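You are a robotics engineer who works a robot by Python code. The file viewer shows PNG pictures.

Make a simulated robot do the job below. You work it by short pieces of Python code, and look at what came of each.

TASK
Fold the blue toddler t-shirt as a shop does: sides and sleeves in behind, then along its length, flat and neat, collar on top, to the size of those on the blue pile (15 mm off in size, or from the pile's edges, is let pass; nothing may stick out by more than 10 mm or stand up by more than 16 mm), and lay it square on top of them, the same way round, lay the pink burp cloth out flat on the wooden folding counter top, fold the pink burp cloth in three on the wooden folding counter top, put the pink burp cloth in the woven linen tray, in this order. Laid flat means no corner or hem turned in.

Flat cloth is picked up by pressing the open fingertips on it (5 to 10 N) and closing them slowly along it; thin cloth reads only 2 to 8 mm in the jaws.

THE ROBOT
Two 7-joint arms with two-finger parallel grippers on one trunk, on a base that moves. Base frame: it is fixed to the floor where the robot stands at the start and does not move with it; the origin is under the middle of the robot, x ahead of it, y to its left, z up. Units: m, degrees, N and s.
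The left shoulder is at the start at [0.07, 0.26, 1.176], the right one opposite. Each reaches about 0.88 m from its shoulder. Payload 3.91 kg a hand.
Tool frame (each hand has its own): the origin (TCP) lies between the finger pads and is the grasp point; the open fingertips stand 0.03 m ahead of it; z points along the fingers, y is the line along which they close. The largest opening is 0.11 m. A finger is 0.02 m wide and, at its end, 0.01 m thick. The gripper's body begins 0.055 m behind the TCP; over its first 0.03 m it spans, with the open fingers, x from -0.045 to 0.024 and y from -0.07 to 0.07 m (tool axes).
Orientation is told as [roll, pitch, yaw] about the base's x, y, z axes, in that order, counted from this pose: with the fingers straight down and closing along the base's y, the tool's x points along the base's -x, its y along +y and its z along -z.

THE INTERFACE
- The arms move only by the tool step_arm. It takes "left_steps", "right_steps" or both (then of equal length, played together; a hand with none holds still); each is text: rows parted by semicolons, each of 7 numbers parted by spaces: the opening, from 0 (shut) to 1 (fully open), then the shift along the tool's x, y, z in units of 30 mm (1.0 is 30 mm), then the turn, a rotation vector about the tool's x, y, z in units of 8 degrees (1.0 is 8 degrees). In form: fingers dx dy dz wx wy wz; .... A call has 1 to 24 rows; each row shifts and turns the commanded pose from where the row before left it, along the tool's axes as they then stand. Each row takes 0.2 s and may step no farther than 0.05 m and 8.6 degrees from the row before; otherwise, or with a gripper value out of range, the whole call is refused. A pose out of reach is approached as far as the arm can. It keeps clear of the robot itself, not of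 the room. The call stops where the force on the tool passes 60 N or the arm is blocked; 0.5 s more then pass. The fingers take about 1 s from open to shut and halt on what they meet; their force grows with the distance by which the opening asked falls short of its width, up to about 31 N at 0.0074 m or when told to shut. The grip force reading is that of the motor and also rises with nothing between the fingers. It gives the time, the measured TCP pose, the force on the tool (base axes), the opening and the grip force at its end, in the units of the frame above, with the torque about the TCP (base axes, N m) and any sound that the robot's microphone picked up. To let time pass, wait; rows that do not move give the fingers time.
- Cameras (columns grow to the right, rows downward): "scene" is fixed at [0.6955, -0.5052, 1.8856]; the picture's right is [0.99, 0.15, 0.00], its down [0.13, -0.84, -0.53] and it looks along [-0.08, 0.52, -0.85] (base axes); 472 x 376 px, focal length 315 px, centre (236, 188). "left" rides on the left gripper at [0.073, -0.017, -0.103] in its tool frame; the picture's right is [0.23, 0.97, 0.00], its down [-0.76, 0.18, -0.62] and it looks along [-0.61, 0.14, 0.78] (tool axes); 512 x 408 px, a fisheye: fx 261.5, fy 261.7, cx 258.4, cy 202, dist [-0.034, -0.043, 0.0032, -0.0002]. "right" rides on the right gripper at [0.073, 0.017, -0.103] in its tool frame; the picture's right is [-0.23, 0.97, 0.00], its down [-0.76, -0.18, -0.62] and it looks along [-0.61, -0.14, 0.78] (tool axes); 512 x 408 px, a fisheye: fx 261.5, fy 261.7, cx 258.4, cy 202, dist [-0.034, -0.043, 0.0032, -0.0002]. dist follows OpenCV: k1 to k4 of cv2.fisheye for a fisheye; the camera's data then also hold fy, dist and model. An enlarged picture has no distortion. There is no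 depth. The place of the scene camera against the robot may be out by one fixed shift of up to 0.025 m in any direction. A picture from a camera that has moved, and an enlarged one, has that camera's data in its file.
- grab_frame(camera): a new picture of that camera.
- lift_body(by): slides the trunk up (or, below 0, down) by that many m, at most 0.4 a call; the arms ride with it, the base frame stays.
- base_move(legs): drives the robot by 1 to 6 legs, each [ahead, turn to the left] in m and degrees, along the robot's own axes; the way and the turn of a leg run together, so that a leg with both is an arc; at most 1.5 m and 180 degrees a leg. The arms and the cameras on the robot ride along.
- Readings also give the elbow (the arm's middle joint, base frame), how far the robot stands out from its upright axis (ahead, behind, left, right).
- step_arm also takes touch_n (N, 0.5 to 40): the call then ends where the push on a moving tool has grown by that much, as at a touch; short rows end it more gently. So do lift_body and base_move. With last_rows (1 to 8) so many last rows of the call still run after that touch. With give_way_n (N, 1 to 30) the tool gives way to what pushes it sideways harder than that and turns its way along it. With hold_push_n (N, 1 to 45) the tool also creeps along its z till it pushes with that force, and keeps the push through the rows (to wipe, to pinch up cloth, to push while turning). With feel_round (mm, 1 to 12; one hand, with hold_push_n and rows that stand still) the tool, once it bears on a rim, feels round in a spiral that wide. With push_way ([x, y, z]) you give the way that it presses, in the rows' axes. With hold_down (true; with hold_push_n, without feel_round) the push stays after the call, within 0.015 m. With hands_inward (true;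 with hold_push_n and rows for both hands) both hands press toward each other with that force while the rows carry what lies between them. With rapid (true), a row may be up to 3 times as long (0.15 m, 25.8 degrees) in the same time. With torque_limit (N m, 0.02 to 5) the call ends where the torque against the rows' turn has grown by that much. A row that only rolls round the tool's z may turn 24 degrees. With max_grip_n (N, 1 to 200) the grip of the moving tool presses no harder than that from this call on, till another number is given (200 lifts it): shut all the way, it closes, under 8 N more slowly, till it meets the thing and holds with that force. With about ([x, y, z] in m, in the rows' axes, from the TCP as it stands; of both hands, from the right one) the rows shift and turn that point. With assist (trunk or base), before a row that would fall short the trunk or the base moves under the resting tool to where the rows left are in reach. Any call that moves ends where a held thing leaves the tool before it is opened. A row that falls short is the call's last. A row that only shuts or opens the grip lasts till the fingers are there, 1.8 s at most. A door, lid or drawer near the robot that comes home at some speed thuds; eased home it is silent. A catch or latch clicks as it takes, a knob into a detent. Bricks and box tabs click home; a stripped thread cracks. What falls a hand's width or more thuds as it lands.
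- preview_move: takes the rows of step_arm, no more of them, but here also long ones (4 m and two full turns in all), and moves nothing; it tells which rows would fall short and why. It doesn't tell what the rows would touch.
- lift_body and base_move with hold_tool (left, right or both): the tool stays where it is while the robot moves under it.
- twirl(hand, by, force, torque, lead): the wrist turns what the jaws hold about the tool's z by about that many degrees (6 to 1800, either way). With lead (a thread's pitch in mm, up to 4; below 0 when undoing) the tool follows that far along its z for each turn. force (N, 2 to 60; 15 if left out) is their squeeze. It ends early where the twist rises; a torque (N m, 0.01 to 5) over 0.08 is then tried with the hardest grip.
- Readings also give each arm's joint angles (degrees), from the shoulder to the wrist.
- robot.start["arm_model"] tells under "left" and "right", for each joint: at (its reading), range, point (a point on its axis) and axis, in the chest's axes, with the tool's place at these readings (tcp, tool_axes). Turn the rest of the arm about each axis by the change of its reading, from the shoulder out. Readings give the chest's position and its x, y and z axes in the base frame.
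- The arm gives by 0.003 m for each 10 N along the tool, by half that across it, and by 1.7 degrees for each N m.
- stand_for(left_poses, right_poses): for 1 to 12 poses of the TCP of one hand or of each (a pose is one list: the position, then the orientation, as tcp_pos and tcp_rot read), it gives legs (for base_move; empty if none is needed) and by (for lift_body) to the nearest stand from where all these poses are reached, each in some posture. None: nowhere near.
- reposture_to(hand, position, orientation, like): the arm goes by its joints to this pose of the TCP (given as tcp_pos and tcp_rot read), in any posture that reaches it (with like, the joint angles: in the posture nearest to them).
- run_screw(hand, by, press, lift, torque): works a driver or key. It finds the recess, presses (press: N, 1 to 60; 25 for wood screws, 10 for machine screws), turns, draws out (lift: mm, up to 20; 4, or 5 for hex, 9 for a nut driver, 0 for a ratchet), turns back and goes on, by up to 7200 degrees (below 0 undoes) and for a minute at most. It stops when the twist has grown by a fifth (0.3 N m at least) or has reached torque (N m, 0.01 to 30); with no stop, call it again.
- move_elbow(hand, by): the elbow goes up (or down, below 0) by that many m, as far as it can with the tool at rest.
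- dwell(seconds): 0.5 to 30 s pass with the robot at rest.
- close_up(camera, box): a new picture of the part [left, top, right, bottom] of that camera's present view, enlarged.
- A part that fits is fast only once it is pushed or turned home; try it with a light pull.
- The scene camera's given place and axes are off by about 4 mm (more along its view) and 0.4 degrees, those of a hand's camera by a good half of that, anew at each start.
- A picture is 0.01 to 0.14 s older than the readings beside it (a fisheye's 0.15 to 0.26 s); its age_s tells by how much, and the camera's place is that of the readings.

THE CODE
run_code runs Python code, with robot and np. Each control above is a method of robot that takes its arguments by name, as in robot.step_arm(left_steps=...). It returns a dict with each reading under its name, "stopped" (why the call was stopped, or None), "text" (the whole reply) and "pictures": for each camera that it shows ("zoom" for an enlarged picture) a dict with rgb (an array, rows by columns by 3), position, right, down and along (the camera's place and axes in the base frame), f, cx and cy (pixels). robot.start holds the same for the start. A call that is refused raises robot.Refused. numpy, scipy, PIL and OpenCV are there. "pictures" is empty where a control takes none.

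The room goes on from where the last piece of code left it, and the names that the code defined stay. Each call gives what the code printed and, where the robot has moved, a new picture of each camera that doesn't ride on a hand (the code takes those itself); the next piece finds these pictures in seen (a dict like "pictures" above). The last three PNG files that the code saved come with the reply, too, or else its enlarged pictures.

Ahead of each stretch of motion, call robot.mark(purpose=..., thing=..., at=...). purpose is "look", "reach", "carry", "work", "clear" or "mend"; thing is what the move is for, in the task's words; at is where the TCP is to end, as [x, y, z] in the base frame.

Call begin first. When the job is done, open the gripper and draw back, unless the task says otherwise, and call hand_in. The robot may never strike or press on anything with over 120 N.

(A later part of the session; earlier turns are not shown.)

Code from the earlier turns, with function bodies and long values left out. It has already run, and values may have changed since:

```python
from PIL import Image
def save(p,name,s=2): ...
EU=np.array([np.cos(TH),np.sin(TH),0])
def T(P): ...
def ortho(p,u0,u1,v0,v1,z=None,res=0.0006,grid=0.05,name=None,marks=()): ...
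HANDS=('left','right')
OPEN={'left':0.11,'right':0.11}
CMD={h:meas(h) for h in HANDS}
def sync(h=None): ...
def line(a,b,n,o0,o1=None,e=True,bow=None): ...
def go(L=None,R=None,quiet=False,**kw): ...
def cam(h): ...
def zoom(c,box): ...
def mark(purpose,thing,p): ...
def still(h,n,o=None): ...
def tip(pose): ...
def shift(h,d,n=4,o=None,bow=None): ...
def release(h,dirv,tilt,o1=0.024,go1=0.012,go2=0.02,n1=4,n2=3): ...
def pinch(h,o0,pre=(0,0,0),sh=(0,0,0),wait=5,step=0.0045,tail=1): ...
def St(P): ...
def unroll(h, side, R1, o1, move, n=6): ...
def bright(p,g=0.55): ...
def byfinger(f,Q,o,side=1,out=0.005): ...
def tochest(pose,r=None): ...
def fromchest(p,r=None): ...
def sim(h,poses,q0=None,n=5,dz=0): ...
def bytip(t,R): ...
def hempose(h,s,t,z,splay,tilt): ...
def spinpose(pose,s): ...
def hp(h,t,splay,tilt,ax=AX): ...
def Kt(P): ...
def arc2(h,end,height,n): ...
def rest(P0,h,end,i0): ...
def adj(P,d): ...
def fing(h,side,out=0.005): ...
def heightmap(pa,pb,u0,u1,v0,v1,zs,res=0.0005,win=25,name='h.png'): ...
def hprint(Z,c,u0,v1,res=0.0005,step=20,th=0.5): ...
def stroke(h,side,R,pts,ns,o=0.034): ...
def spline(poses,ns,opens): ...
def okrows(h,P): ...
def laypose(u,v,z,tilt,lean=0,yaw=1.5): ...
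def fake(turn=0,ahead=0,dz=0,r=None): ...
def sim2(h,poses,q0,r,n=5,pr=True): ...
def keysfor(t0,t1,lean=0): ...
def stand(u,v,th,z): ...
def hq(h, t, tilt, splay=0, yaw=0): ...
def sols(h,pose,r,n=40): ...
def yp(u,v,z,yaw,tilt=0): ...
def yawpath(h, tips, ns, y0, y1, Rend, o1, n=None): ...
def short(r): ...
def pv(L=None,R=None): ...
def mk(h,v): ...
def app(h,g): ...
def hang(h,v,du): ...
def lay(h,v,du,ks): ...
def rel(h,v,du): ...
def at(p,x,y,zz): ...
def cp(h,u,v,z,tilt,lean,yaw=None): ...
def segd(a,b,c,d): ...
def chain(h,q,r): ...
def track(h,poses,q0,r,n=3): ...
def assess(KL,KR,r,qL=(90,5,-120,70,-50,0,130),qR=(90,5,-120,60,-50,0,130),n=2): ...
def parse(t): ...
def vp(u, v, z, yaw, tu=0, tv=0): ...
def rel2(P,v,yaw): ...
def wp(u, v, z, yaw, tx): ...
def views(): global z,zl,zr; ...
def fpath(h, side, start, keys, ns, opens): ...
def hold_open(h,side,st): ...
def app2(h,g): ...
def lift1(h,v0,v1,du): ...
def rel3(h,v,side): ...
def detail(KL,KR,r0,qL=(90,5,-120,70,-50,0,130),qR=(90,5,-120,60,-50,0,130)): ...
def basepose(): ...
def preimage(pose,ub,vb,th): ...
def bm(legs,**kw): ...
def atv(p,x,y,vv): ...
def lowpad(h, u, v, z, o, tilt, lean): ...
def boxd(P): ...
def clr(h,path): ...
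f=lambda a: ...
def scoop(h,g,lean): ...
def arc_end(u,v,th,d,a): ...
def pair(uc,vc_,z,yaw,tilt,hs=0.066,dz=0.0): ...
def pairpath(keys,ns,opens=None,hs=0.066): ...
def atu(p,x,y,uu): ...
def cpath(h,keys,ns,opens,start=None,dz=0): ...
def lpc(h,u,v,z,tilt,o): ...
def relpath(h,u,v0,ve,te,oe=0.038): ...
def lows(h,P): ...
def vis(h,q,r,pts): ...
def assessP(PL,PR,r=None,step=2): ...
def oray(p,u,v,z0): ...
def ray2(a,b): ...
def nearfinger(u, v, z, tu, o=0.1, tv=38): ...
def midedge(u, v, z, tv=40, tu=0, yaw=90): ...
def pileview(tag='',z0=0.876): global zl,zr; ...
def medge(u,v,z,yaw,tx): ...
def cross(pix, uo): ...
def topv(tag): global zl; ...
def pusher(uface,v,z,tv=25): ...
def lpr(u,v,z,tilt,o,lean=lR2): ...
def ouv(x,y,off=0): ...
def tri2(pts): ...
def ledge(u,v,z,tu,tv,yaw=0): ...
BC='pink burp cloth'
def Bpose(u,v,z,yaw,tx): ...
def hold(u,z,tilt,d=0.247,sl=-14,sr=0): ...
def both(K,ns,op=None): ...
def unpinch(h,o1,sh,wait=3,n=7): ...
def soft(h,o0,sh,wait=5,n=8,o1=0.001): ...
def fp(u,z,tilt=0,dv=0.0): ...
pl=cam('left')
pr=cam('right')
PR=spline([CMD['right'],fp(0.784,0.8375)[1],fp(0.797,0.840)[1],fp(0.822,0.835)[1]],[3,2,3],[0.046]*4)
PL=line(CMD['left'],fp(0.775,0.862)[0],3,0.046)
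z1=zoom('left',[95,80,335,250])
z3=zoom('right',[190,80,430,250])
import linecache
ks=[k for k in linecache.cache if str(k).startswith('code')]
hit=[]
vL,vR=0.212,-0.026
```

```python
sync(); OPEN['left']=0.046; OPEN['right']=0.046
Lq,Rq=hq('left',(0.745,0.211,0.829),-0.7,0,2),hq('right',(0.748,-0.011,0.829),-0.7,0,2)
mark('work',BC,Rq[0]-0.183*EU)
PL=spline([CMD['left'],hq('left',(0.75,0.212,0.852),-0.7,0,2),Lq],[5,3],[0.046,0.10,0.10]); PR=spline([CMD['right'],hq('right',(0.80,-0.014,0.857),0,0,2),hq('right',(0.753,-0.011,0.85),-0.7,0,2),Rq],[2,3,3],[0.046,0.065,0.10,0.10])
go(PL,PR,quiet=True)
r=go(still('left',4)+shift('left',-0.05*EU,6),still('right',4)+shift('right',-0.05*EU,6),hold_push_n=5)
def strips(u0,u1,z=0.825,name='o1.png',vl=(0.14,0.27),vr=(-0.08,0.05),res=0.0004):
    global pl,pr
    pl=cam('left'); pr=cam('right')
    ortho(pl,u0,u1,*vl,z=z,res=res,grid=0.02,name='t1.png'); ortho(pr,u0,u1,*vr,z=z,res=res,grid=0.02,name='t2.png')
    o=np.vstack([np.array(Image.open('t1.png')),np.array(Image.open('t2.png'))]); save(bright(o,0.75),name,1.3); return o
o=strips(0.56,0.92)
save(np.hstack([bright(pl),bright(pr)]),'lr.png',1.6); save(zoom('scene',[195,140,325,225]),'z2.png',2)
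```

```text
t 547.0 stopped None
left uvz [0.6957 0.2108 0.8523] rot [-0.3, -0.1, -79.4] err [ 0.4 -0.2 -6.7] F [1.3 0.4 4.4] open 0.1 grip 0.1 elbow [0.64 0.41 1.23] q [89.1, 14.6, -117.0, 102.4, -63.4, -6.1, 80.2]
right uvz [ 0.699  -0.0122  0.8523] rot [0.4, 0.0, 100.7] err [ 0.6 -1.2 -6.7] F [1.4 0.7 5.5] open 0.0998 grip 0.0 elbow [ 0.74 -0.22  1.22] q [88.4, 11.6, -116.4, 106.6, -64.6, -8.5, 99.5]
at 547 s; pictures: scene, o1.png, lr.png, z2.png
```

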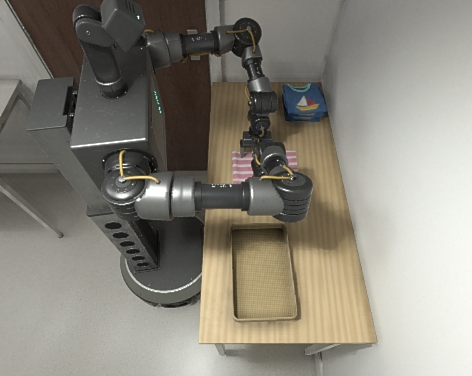

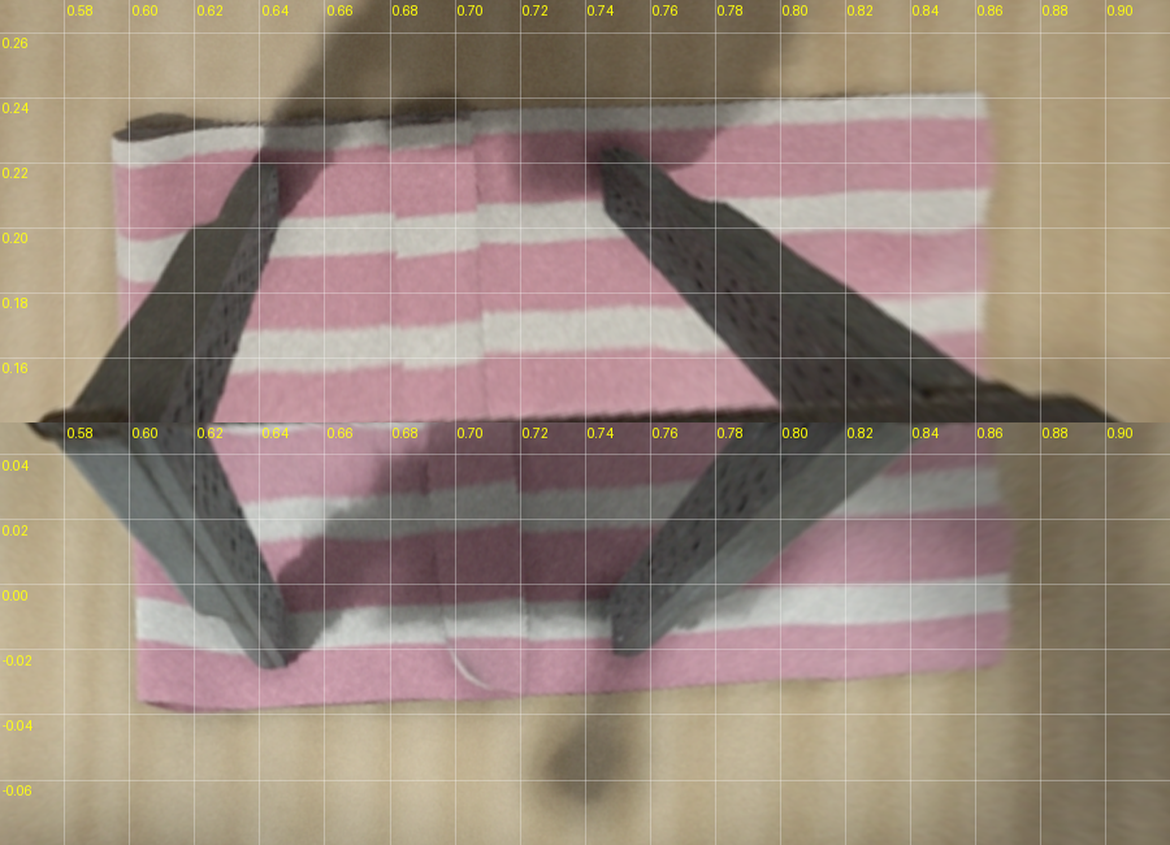

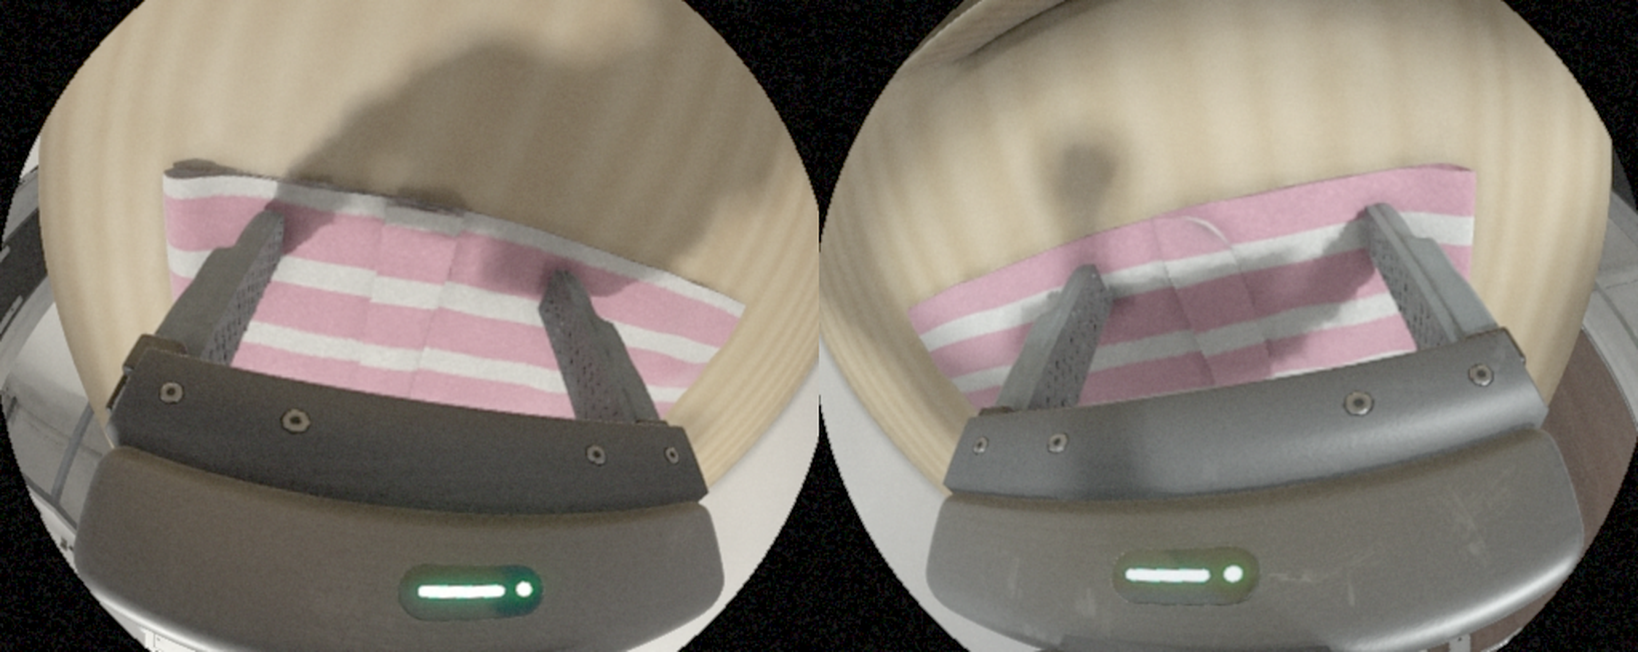

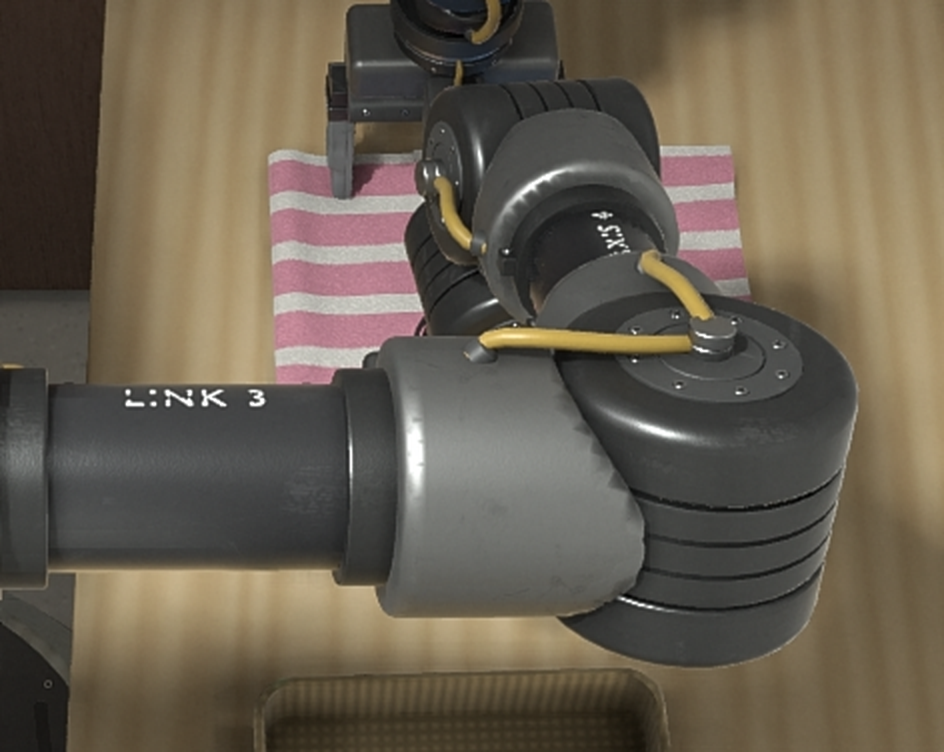

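```python
sync(); OPEN['left']=0.10; OPEN['right']=0.10
r=go(shift('left',-0.126*EU,11),shift('right',-0.132*EU,11),hold_push_n=5)
o=strips(0.44,0.80)
save(np.hstack([bright(pl),bright(pr)]),'lr.png',1.6)
vL,vR=0.212,-0.026
for ub,cz in((0.0,1.24),(0.0,1.28),(0.02,1.24),(0.02,1.28)):
  for sp in(0,15,28):
    r0=stand(ub,0.024-0.143*(0.255-ub),8.1,cz)
    KL=[hq('left',(0.40,vL,0.88),10),lowpad('left',0.46,vL,0.80,0.06,45,sp),lowpad('left',0.487,vL,0.80,0.06,45,sp),hq('left',(0.495,vL,0.828),45,sp),hq('left',(0.54,vL,0.98),15,sp)]
    KR=[hq('right',(0.40,vR,0.88),10),lowpad('right',0.46,vR,0.80,0.06,45,sp),lowpad('right',0.487,vR,0.80,0.06,45,sp),hq('right',(0.495,vR,0.828),45,sp),hq('right',(0.54,vR,0.98),15,sp)]
    s_,a,b=assess(KL,KR,r0)
    out=[]
    for ur,tl in((0.63,-10),(0.63,0),(0.68,3)):
        s2,a2,b2=assess([KL[-1],hq('left',(ur,vL,0.835),tl,sp)],[KR[-1],hq('right',(ur,vR,0.835),tl,sp)],r0,a[-1][0],b[-1][0]); out.append((float(s2['eL']),float(s2['eR'])))
    print(ub,cz,sp,{k:float(v) for k,v in s_.items()},np.round(a[2][0]),np.round(b[2][0]),out)
```

```text
t 549.6 stopped None
left uvz [0.5693 0.2103 0.8522] rot [-0.4, 0.0, -79.4] err [-0.4 -0.5 -0.1] F [1.3 0.  5.9] open 0.1 grip 0.1 elbow [0.64 0.42 1.2 ] q [85.9, 15.3, -118.1, 128.0, -68.5, -20.3, 103.4]
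right uvz [ 0.5664 -0.0126  0.8522] rot [0.4, -0.1, 100.7] err [-0.5 -0.4 -0.1] F [1.7 0.8 5.9] open 0.0998 grip 0.1 elbow [ 0.73 -0.16  1.19] q [84.2, 3.1, -116.6, 127.9, -71.3, -20.6, 128.8]
0.0 1.24 0 {'eL': 0.0, 'eR': 0.0001, 'mL': 17.0, 'mR': 0.0, 'd': 0.094, 'wall': 0.156} [  80.   25. -124.  120.  -43.  -70.   69.] [  90.  -23. -146.  113.  -81.  -45.  159.] [(0.0263, 0.0), (0.0, 0.0), (0.0043, 0.0001)]
0.0 1.24 15 {'eL': 0.0, 'eR': 0.0002, 'mL': 17.0, 'mR': 6.0, 'd': 0.115, 'wall': 0.089} [  66.   45. -113.  120.    0.  -51.   11.] [  85.   -5. -138.  119.  -78.  -69.  141.] [(0.0014, 0.0), (0.0, 0.0), (0.0, 0.0)]
0.0 1.24 28 {'eL': 0.0, 'eR': 0.0001, 'mL': 17.0, 'mR': 17.0, 'd': 0.115, 'wall': 0.068} [  63.   50. -109.  115.    2.  -29.    6.] [  67.   31. -129.  121.   34.  -63.    6.] [(0.0, 0.0), (0.0, 0.0), (0.0002, 0.0)]
0.0 1.28 0 {'eL': 0.0001, 'eR': 0.0002, 'mL': 15.0, 'mR': 1.0, 'd': 0.1, 'wall': 0.146} [  76.   26. -131.  115.  -16.  -70.   46.] [  82.  -19. -144.  106.  -83.  -50.  153.] [(0.035, 0.0), (0.0001, 0.0), (0.0195, 0.0)]
0.0 1.28 15 {'eL': 0.0, 'eR': 0.0001, 'mL': 21.0, 'mR': 15.0, 'd': 0.114, 'wall': 0.098} [  62.   43. -116.  114.    9.  -48.    5.] [  77.    7. -131.  114.  -53.  -75.  103.] [(0.0138, 0.0), (0.0, 0.0), (0.001, 0.0)]
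0.0 1.28 28 {'eL': 0.0, 'eR': 0.0001, 'mL': 21.0, 'mR': 18.0, 'd': 0.114, 'wall': 0.08} [  59.   48. -111.  109.    7.  -26.    3.] [  62.   29. -129.  115.   37.  -59.    3.] [(0.0007, 0.0), (0.0, 0.0), (0.0005, 0.0)]
0.02 1.24 0 {'eL': 0.0001, 'eR': 0.0066, 'mL': 13.0, 'mR': 0.0, 'd': 0.085, 'wall': 0.164} [  80.   21. -126.  123.  -57.  -73.   87.] [  89.  -23. -145.  116.  -84.  -45.  163.] [(0.0006, 0.0001), (0.0, 0.0), (0.0001, 0.0)]
0.02 1.24 15 {'eL': 0.0, 'eR': 0.003, 'mL': 13.0, 'mR': 0.0, 'd': 0.11, 'wall': 0.082} [  62.   46. -111.  123.    3.  -53.    6.] [  87.  -15. -147.  122.  -84.  -67.  162.] [(0.0001, 0.0), (0.0, 0.0), (0.0001, 0.0)]
0.02 1.24 28 {'eL': 0.0, 'eR': 0.029, 'mL': 13.0, 'mR': 0.0, 'd': 0.11, 'wall': 0.061} [  60.   52. -107.  118.    3.  -31.    3.] [  82.   -7. -147.  124.  -84.  -87.  157.] [(0.0001, 0.0), (0.0, 0.0), (0.0001, 0.0)]
0.02 1.28 0 {'eL': 0.0001, 'eR': 0.0044, 'mL': 12.0, 'mR': 0.0, 'd': 0.09, 'wall': 0.145} [  78.   24. -135.  118.  -17.  -73.   52.] [  82.  -23. -147.  109.  -84.  -47.  160.] [(0.0105, 0.0001), (0.0, 0.0), (0.0002, 0.0)]
0.02 1.28 15 {'eL': 0.0, 'eR': 0.0002, 'mL': 17.0, 'mR': 1.0, 'd': 0.108, 'wall': 0.091} [  59.   44. -115.  117.   13.  -50.    0.] [  74.   -1. -133.  115.  -83.  -76.  137.] [(0.0001, 0.0), (0.0, 0.0), (0.0001, 0.0)]
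0.02 1.28 28 {'eL': 0.0, 'eR': 0.0001, 'mL': 17.0, 'mR': 0.0, 'd': 0.108, 'wall': 0.072} [  56.   49. -110.  112.    8.  -28.   -0.] [  68.   21. -147.  117.   55.  -62.    2.] [(0.0002, 0.0), (0.0, 0.0), (0.0001, 0.0)]
at 550 s; pictures: scene, t2.png, o1.png, lr.png
```

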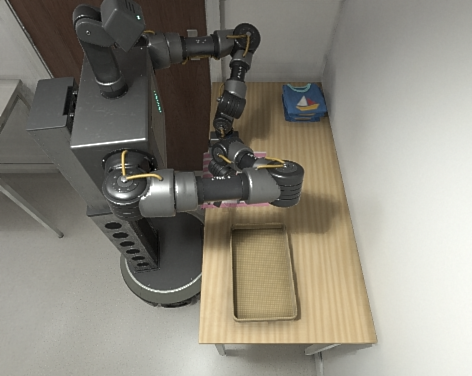

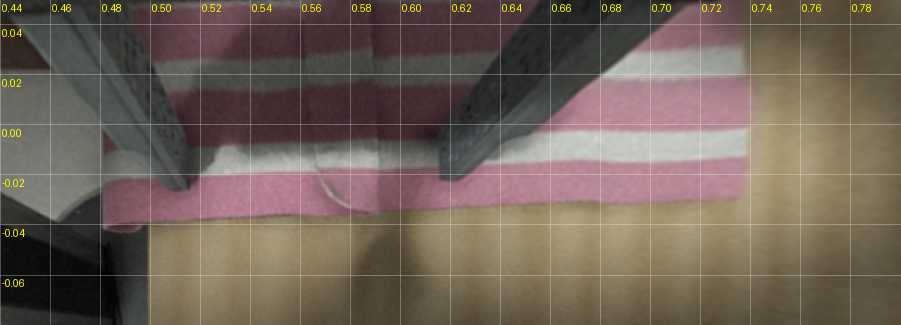

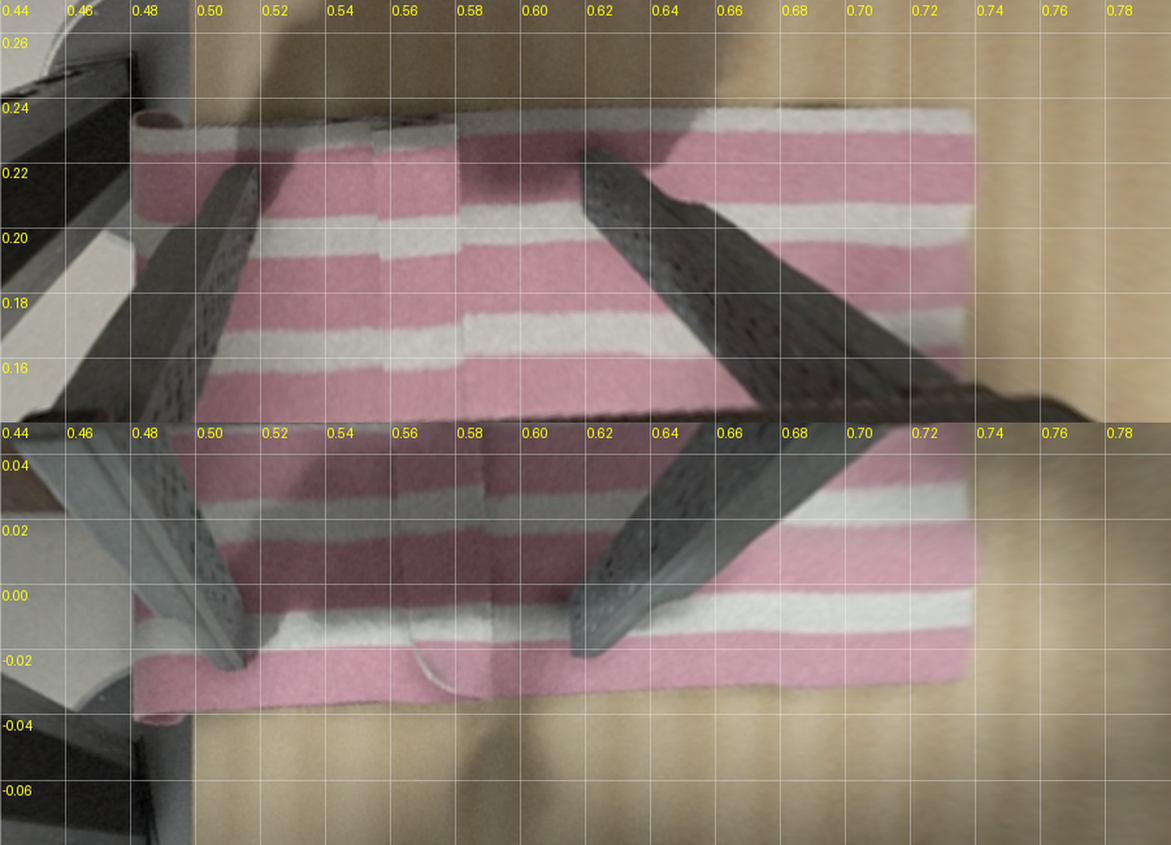

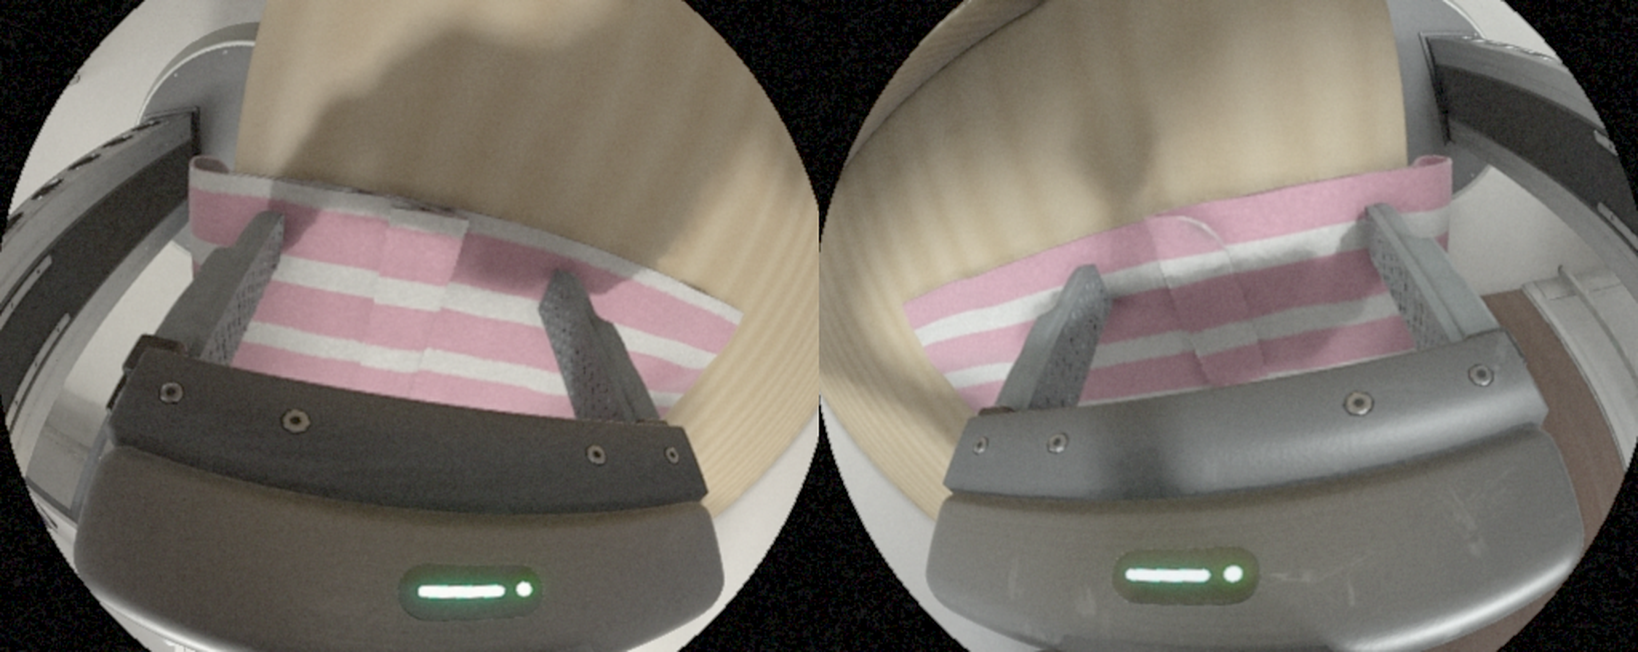

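```python
sync(); OPEN['left']=0.10; OPEN['right']=0.10
La,Ra=hq('left',(0.685,0.25,0.90),20,10),hq('right',(0.685,0.012,0.90),20,10)
mark('reach',BC,lowpad('right',0.487,-0.026,0.79,0.08,43,15)[0])
PL=spline([CMD['left'],hq('left',(0.575,0.212,0.85),2,1),La],[2,6],[0.10,0.10,0.085]); PR=spline([CMD['right'],hq('right',(0.572,-0.011,0.85),2,1),Ra],[2,6],[0.10,0.10,0.085])
print(okrows('left',PL)); go(PL,PR,quiet=True)
bm([[-0.272,0]])
z2=zoom('scene',[185,140,300,225]); save(z2,'z2.png',2)
z1=zoom('left',[250,100,480,300]); z3=zoom('right',[30,100,260,300]); save(np.hstack([bright(z1),bright(z3)]),'lr.png',1.8)
```

```text
(np.float64(0.0254), np.float64(3.35))
t 554.1 stopped None
left uvz [0.4017 0.2171 0.9249] rot [20.1, -9.4, -84.6] err [0. 0. 0.] F [-0.2  0.   0.5] open 0.085 grip 0.0 elbow [0.31 0.49 1.25] q [92.4, 34.6, -111.4, 128.9, -59.2, -29.0, 77.5]
right uvz [ 0.4025 -0.0312  0.9255] rot [-20.4, -9.1, 102.1] err [0. 0. 0.] F [0.  0.2 0.6] open 0.085 grip 0.1 elbow [ 0.46 -0.22  1.28] q [97.3, 6.3, -117.0, 130.0, -70.1, -32.5, 128.1]
base [-0.016 -0.017  0.   ] 8.44 [-0.0152, -0.0194, 1.2463] [0.52, 0.28, 0.53, 0.36]
at 554 s; pictures: scene, z2.png, lr.png
```

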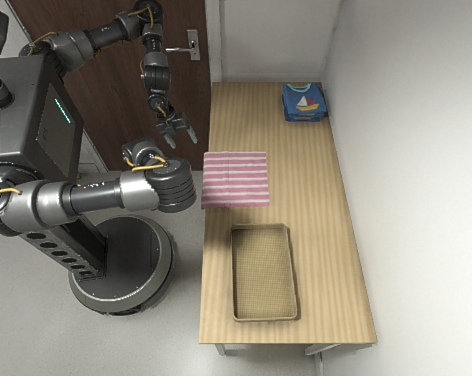

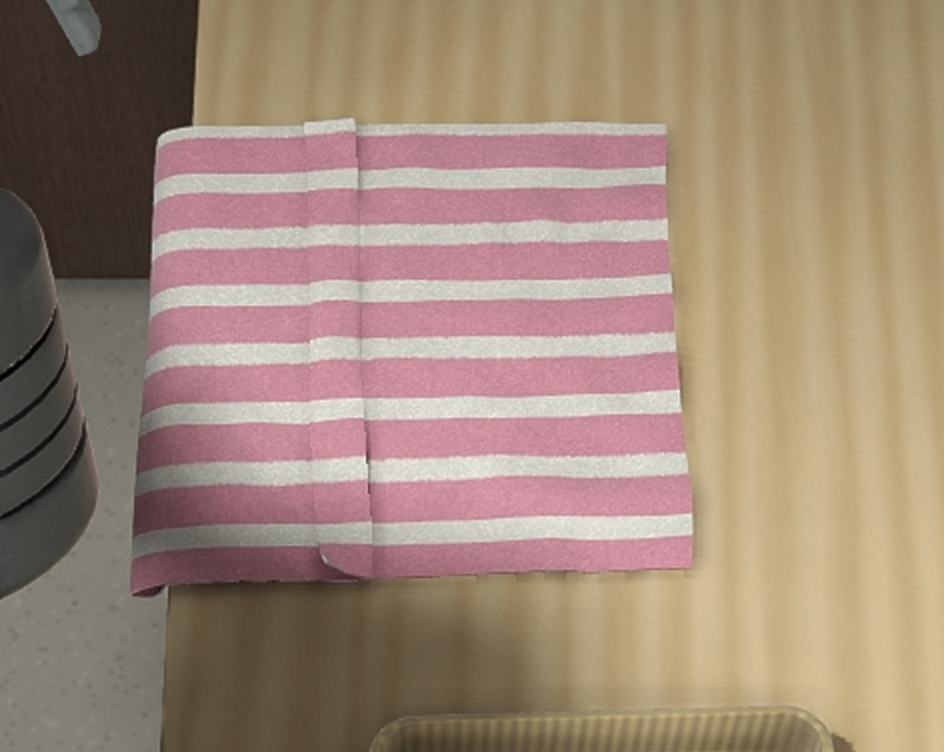

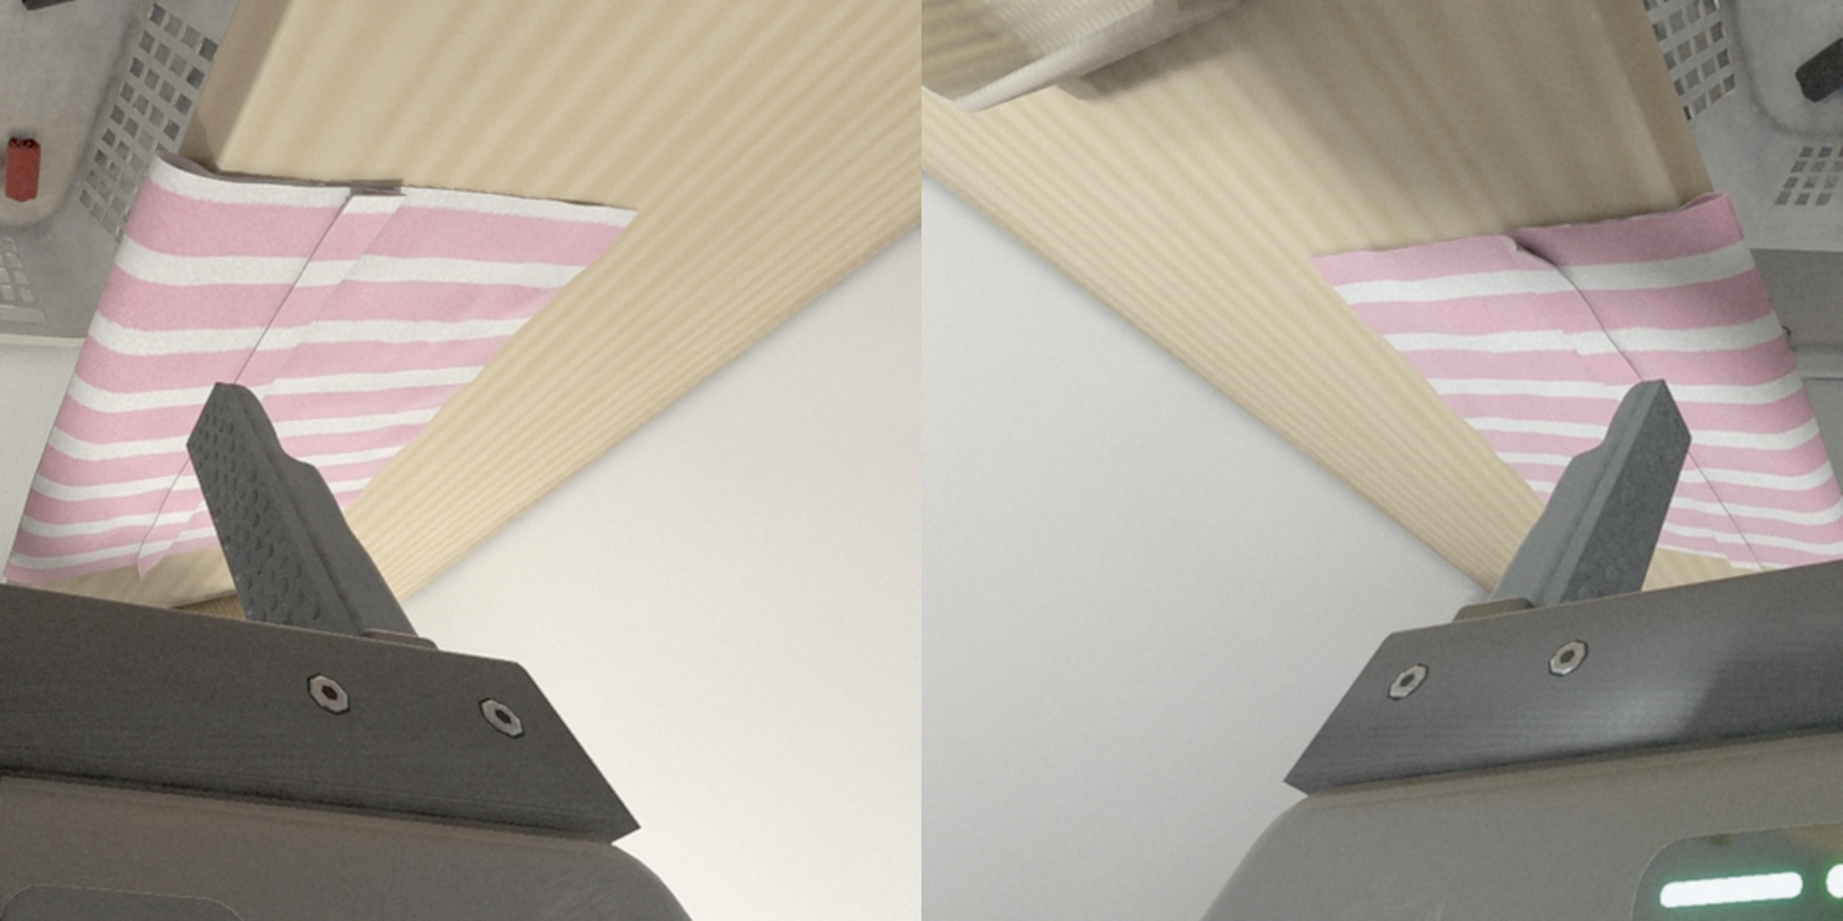

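```python
k=2/1.8
print('L loop',atv(z1,160*k,152*k,0.231),atv(z1,190*k,162*k,0.231),'edge',at(z1,218*k,160*k,0.821),'slab',atu(z1,200*k,100*k,0.4985))
print('R loop',atv(z3,(1728-921.6)*k,195*k,-0.039),atv(z3,(1713-921.6)*k,193*k,-0.039),'edge',at(z3,(1675-921.6)*k,195*k,0.821))
print('scene R loop',atv(z2,133,595,-0.042),atv(z2,150,598,-0.042),atv(z2,165,588,-0.042))
vL,vR=0.215,-0.023; TL,SP=44,14
def scoopK(h,v):
    return [lowpad(h,0.455,v,0.787,0.085,TL,SP),lowpad(h,0.488,v,0.779,0.085,TL,SP)]
KL,KR=scoopK('left',vL),scoopK('right',vR)
PL=spline([CMD['left']]+KL,[8,4],[0.085]*3); PR=spline([CMD['right']]+KR,[8,4],[0.085]*3)
print(okrows('left',PL)); assessP(PL,PR); print(clr('left',PL).T); print(clr('right',PR).T); print(pv(PL,PR))
```

```text
L loop [0.4858 0.231  0.8046] [0.4954 0.231  0.8099] edge [0.497 0.237 0.821] slab [0.4985 0.2464 0.7972]
R loop [ 0.4783 -0.039   0.8159] [ 0.4862 -0.039   0.8131] edge [ 0.497 -0.043  0.821]
scene R loop [ 0.4823 -0.042   0.8128] [ 0.4901 -0.042   0.8098] [ 0.4979 -0.042   0.8197]
(np.float64(0.017), np.float64(3.07))
{'eL': 0.0, 'eR': 0.0001, 'mL': 15.0, 'mR': 14.0, 'd': 0.18, 'wall': 0.097} end q [ 60.  42. -99. 108. -12. -44.  12.] [  77.   16. -122.  110.  -41.  -68.   80.] elbows [0.24 0.52 1.09] [ 0.46 -0.29  1.15]
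[[0.1758 0.1656 0.1521 0.1366 0.1208 0.1058 0.093  0.0835 0.0751 0.0667
  0.0594 0.055 ]
 [0.2241 0.2116 0.1963 0.1795 0.1626 0.1467 0.1329 0.1221 0.1128 0.1034
  0.0954 0.0904]
 [0.1317 0.1192 0.1053 0.0914 0.0789 0.0667 0.0547 0.0433 0.0342 0.0244
  0.0159 0.0107]
 [0.9058 0.8978 0.8874 0.8757 0.8643 0.8543 0.8472 0.8443 0.8414 0.8391
  0.8374 0.8363]]
[[0.1763 0.166  0.1523 0.1368 0.1209 0.1058 0.093  0.0835 0.0751 0.0667
  0.0594 0.055 ]
 [0.2241 0.2116 0.1962 0.1794 0.1625 0.1466 0.1329 0.1221 0.1128 0.1034
  0.0954 0.0904]
 [0.1309 0.1185 0.1046 0.0909 0.0785 0.0664 0.0546 0.0433 0.0342 0.0244
  0.0159 0.0107]
 [0.9066 0.8985 0.8879 0.8762 0.8646 0.8545 0.8473 0.8443 0.8414 0.8391
  0.8374 0.8363]]
OK
at 554 s; pictures: scene
```

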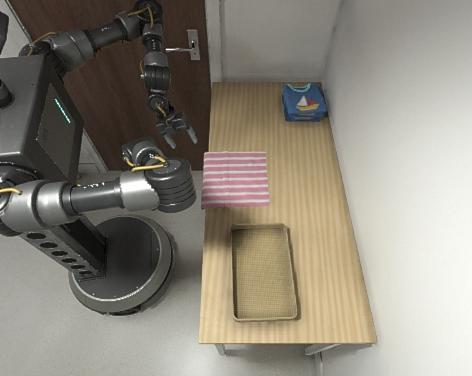

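```python
SPs={'left':8,'right':14}; Vs={'left':0.216,'right':-0.024}
def lp(h,u,z,o,tl=TL): return lowpad(h,u,Vs[h],z,o,tl,SPs[h])
P={h:spline([CMD[h],lp(h,0.455,0.795,0.078),lp(h,0.4895,0.786,0.076)],[8,4],[0.085,0.078,0.076]) for h in HANDS}
assessP(P['left'],P['right']); print(clr('left',P['left'])[-3:])
mark('reach',BC,P['right'][-1][0]); go(P['left'],P['right'])
z1=zoom('left',[150,80,390,270]); z3=zoom('right',[130,80,370,270]); save(np.hstack([bright(z1),bright(z3)]),'lr.png',1.8)
z2=zoom('scene',[180,140,260,220]); save(z2,'z2.png',2)
```

```text
{'eL': 0.0, 'eR': 0.0001, 'mL': 15.0, 'mR': 14.0, 'd': 0.18, 'wall': 0.11} end q [  63.   39. -102.  110.  -17.  -53.   19.] [  78.   16. -122.  111.  -44.  -68.   83.] elbows [0.25 0.5  1.1 ] [ 0.46 -0.29  1.15]
[[0.0756 0.1178 0.0244 0.8416]
 [0.0679 0.1095 0.0154 0.8393]
 [0.0631 0.1042 0.0095 0.8378]]
t 557.0 stopped None
left uvz [0.4946 0.2193 0.835 ] rot [44.2, -5.7, -87.0] err [-1.6 -0.8  1.2] F [-0.1  0.3  1.4] open 0.076 grip 0.0 elbow [0.27 0.5  1.13] q [70.1, 37.1, -111.9, 110.1, -14.2, -52.5, 25.4]
right uvz [ 0.4953 -0.0317  0.8345] rot [-44.9, -10.2, 108.5] err [-1.3 -0.4  1.2] F [-0.3  0.3  0.6] open 0.076 grip 0.0 elbow [ 0.46 -0.26  1.18] q [83.5, 10.6, -130.7, 111.4, -42.8, -65.6, 92.1]
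at 557 s; pictures: scene, lr.png, z2.png
```

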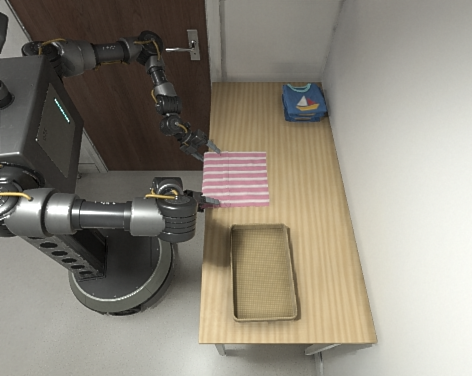

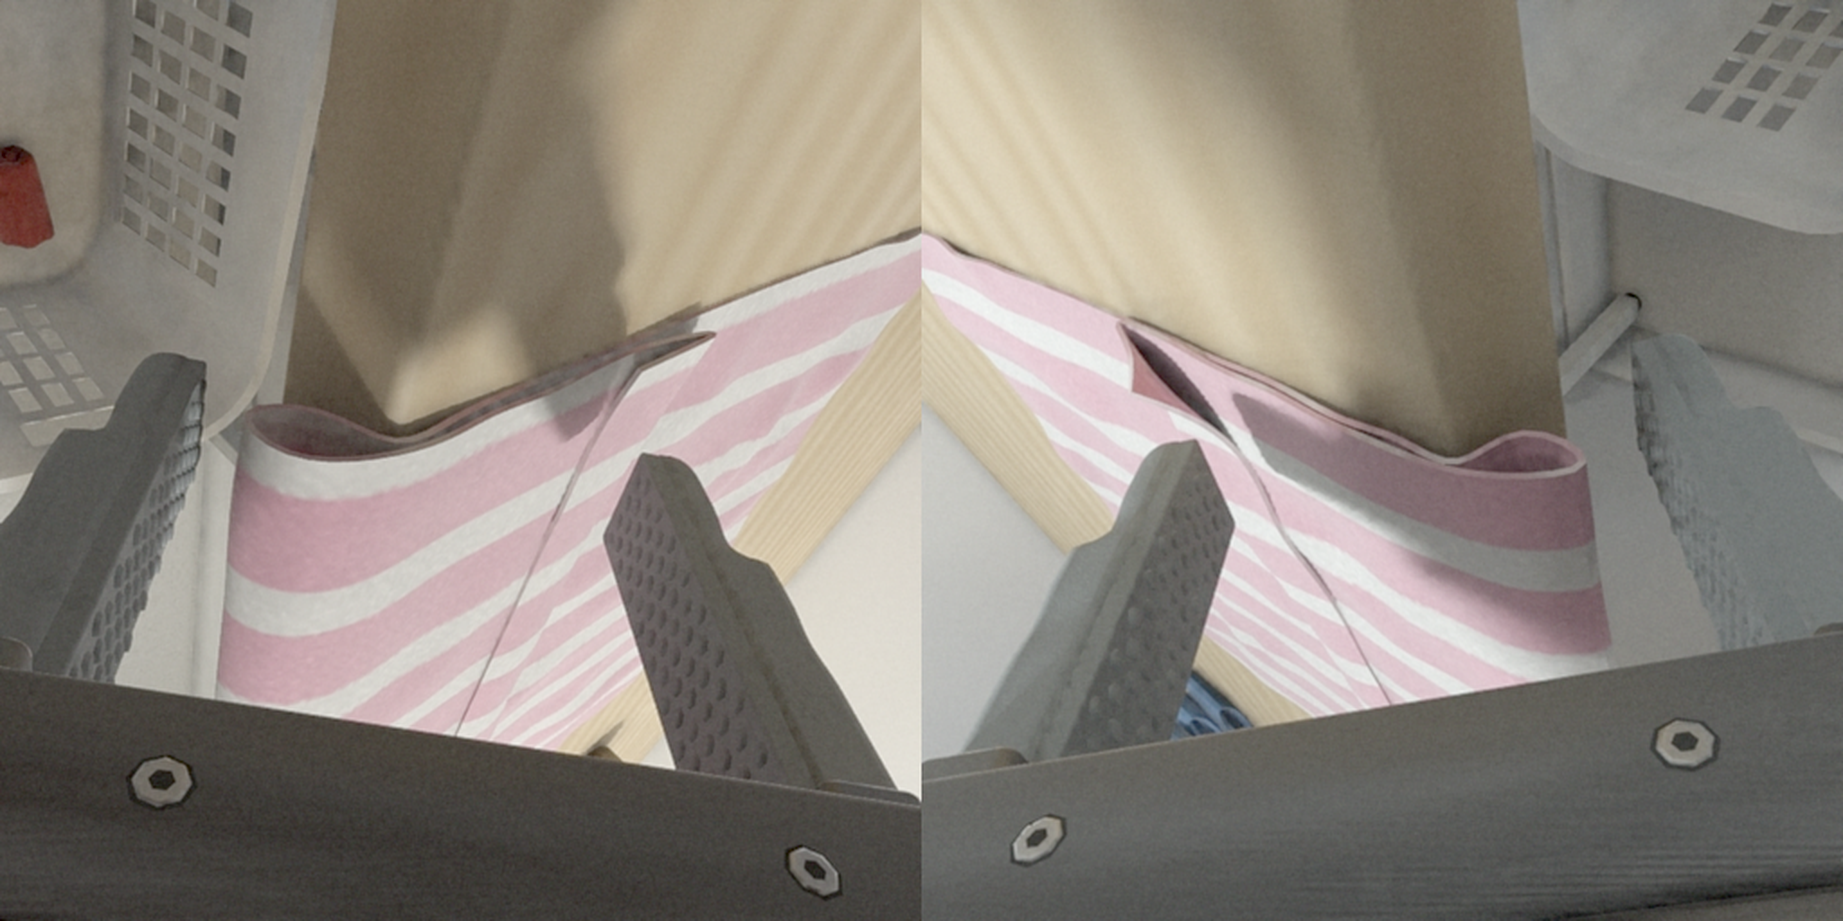

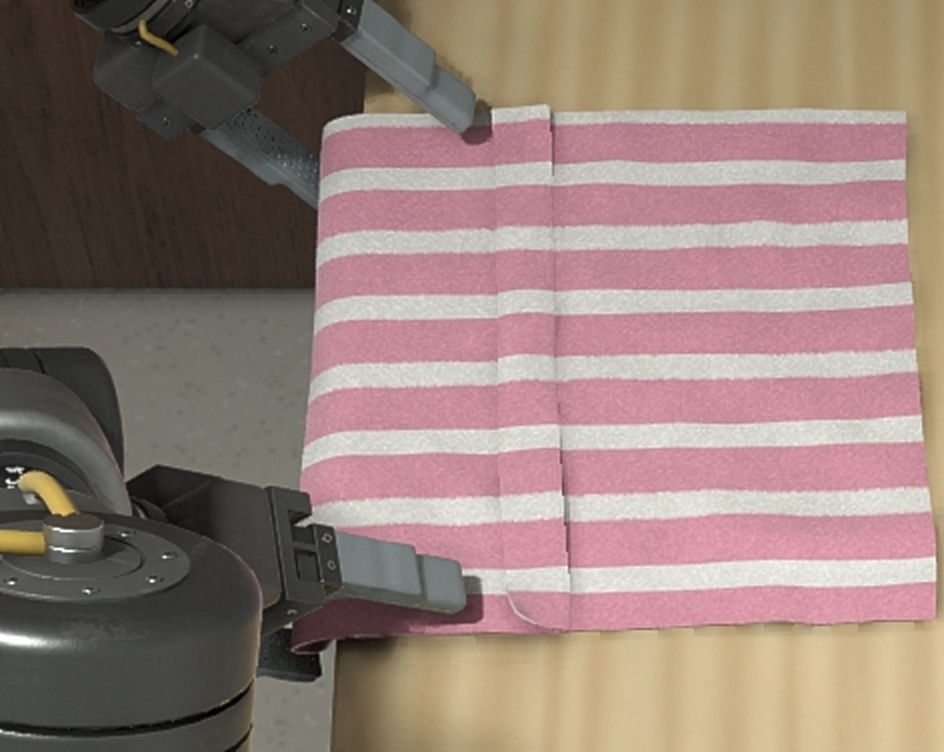

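```python
P={}
for h in HANDS:
    K=[CMD[h],lp(h,0.4925,0.803,0.058),lp(h,0.4935,0.817,0.036),lp(h,0.497,0.8265,0.016),hq(h,(0.5005,Vs[h],0.830),TL,SPs[h])]
    P[h]=spline(K,[2,2,2,2],[0.076,0.058,0.036,0.016,0.0]); P[h]+=[P[h][-1]]*2
print(clr('left',P['left'])[:,2:].T)
mark('reach',BC,P['right'][-1][0]); go(P['left'],P['right'])
z1=zoom('left',[180,80,380,250]); z3=zoom('right',[140,80,340,250]); save(np.hstack([bright(z1),bright(z3)]),'lr.png',1.8)
z2=zoom('scene',[180,140,280,220]); save(z2,'z2.png',2)
```

```text
[[0.0078 0.0065 0.0061 0.0055 0.0039 0.0049 0.0065 0.0058 0.0058 0.0058]
 [0.8397 0.8423 0.8422 0.841  0.8391 0.8366 0.8327 0.829  0.829  0.829 ]]
t 559.2 stopped None
left uvz [0.4786 0.2198 0.8529] rot [44.2, -5.8, -87.1] err [-1.2 -0.4  1.5] F [0.2 0.4 1.5] open 0.0032 grip 8.3 elbow [0.27 0.51 1.14] q [71.2, 38.9, -110.8, 115.2, -17.9, -55.2, 28.1]
right uvz [ 0.4788 -0.0314  0.8515] rot [-44.7, -10.3, 108.4] err [-1.5 -0.2  0.6] F [-0.1  0.2  0.8] open 0.0029 grip 6.1 elbow [ 0.46 -0.26  1.17] q [80.7, 11.6, -122.3, 115.3, -60.5, -68.0, 102.4]
at 559 s; pictures: scene, lr.png, z2.png
```

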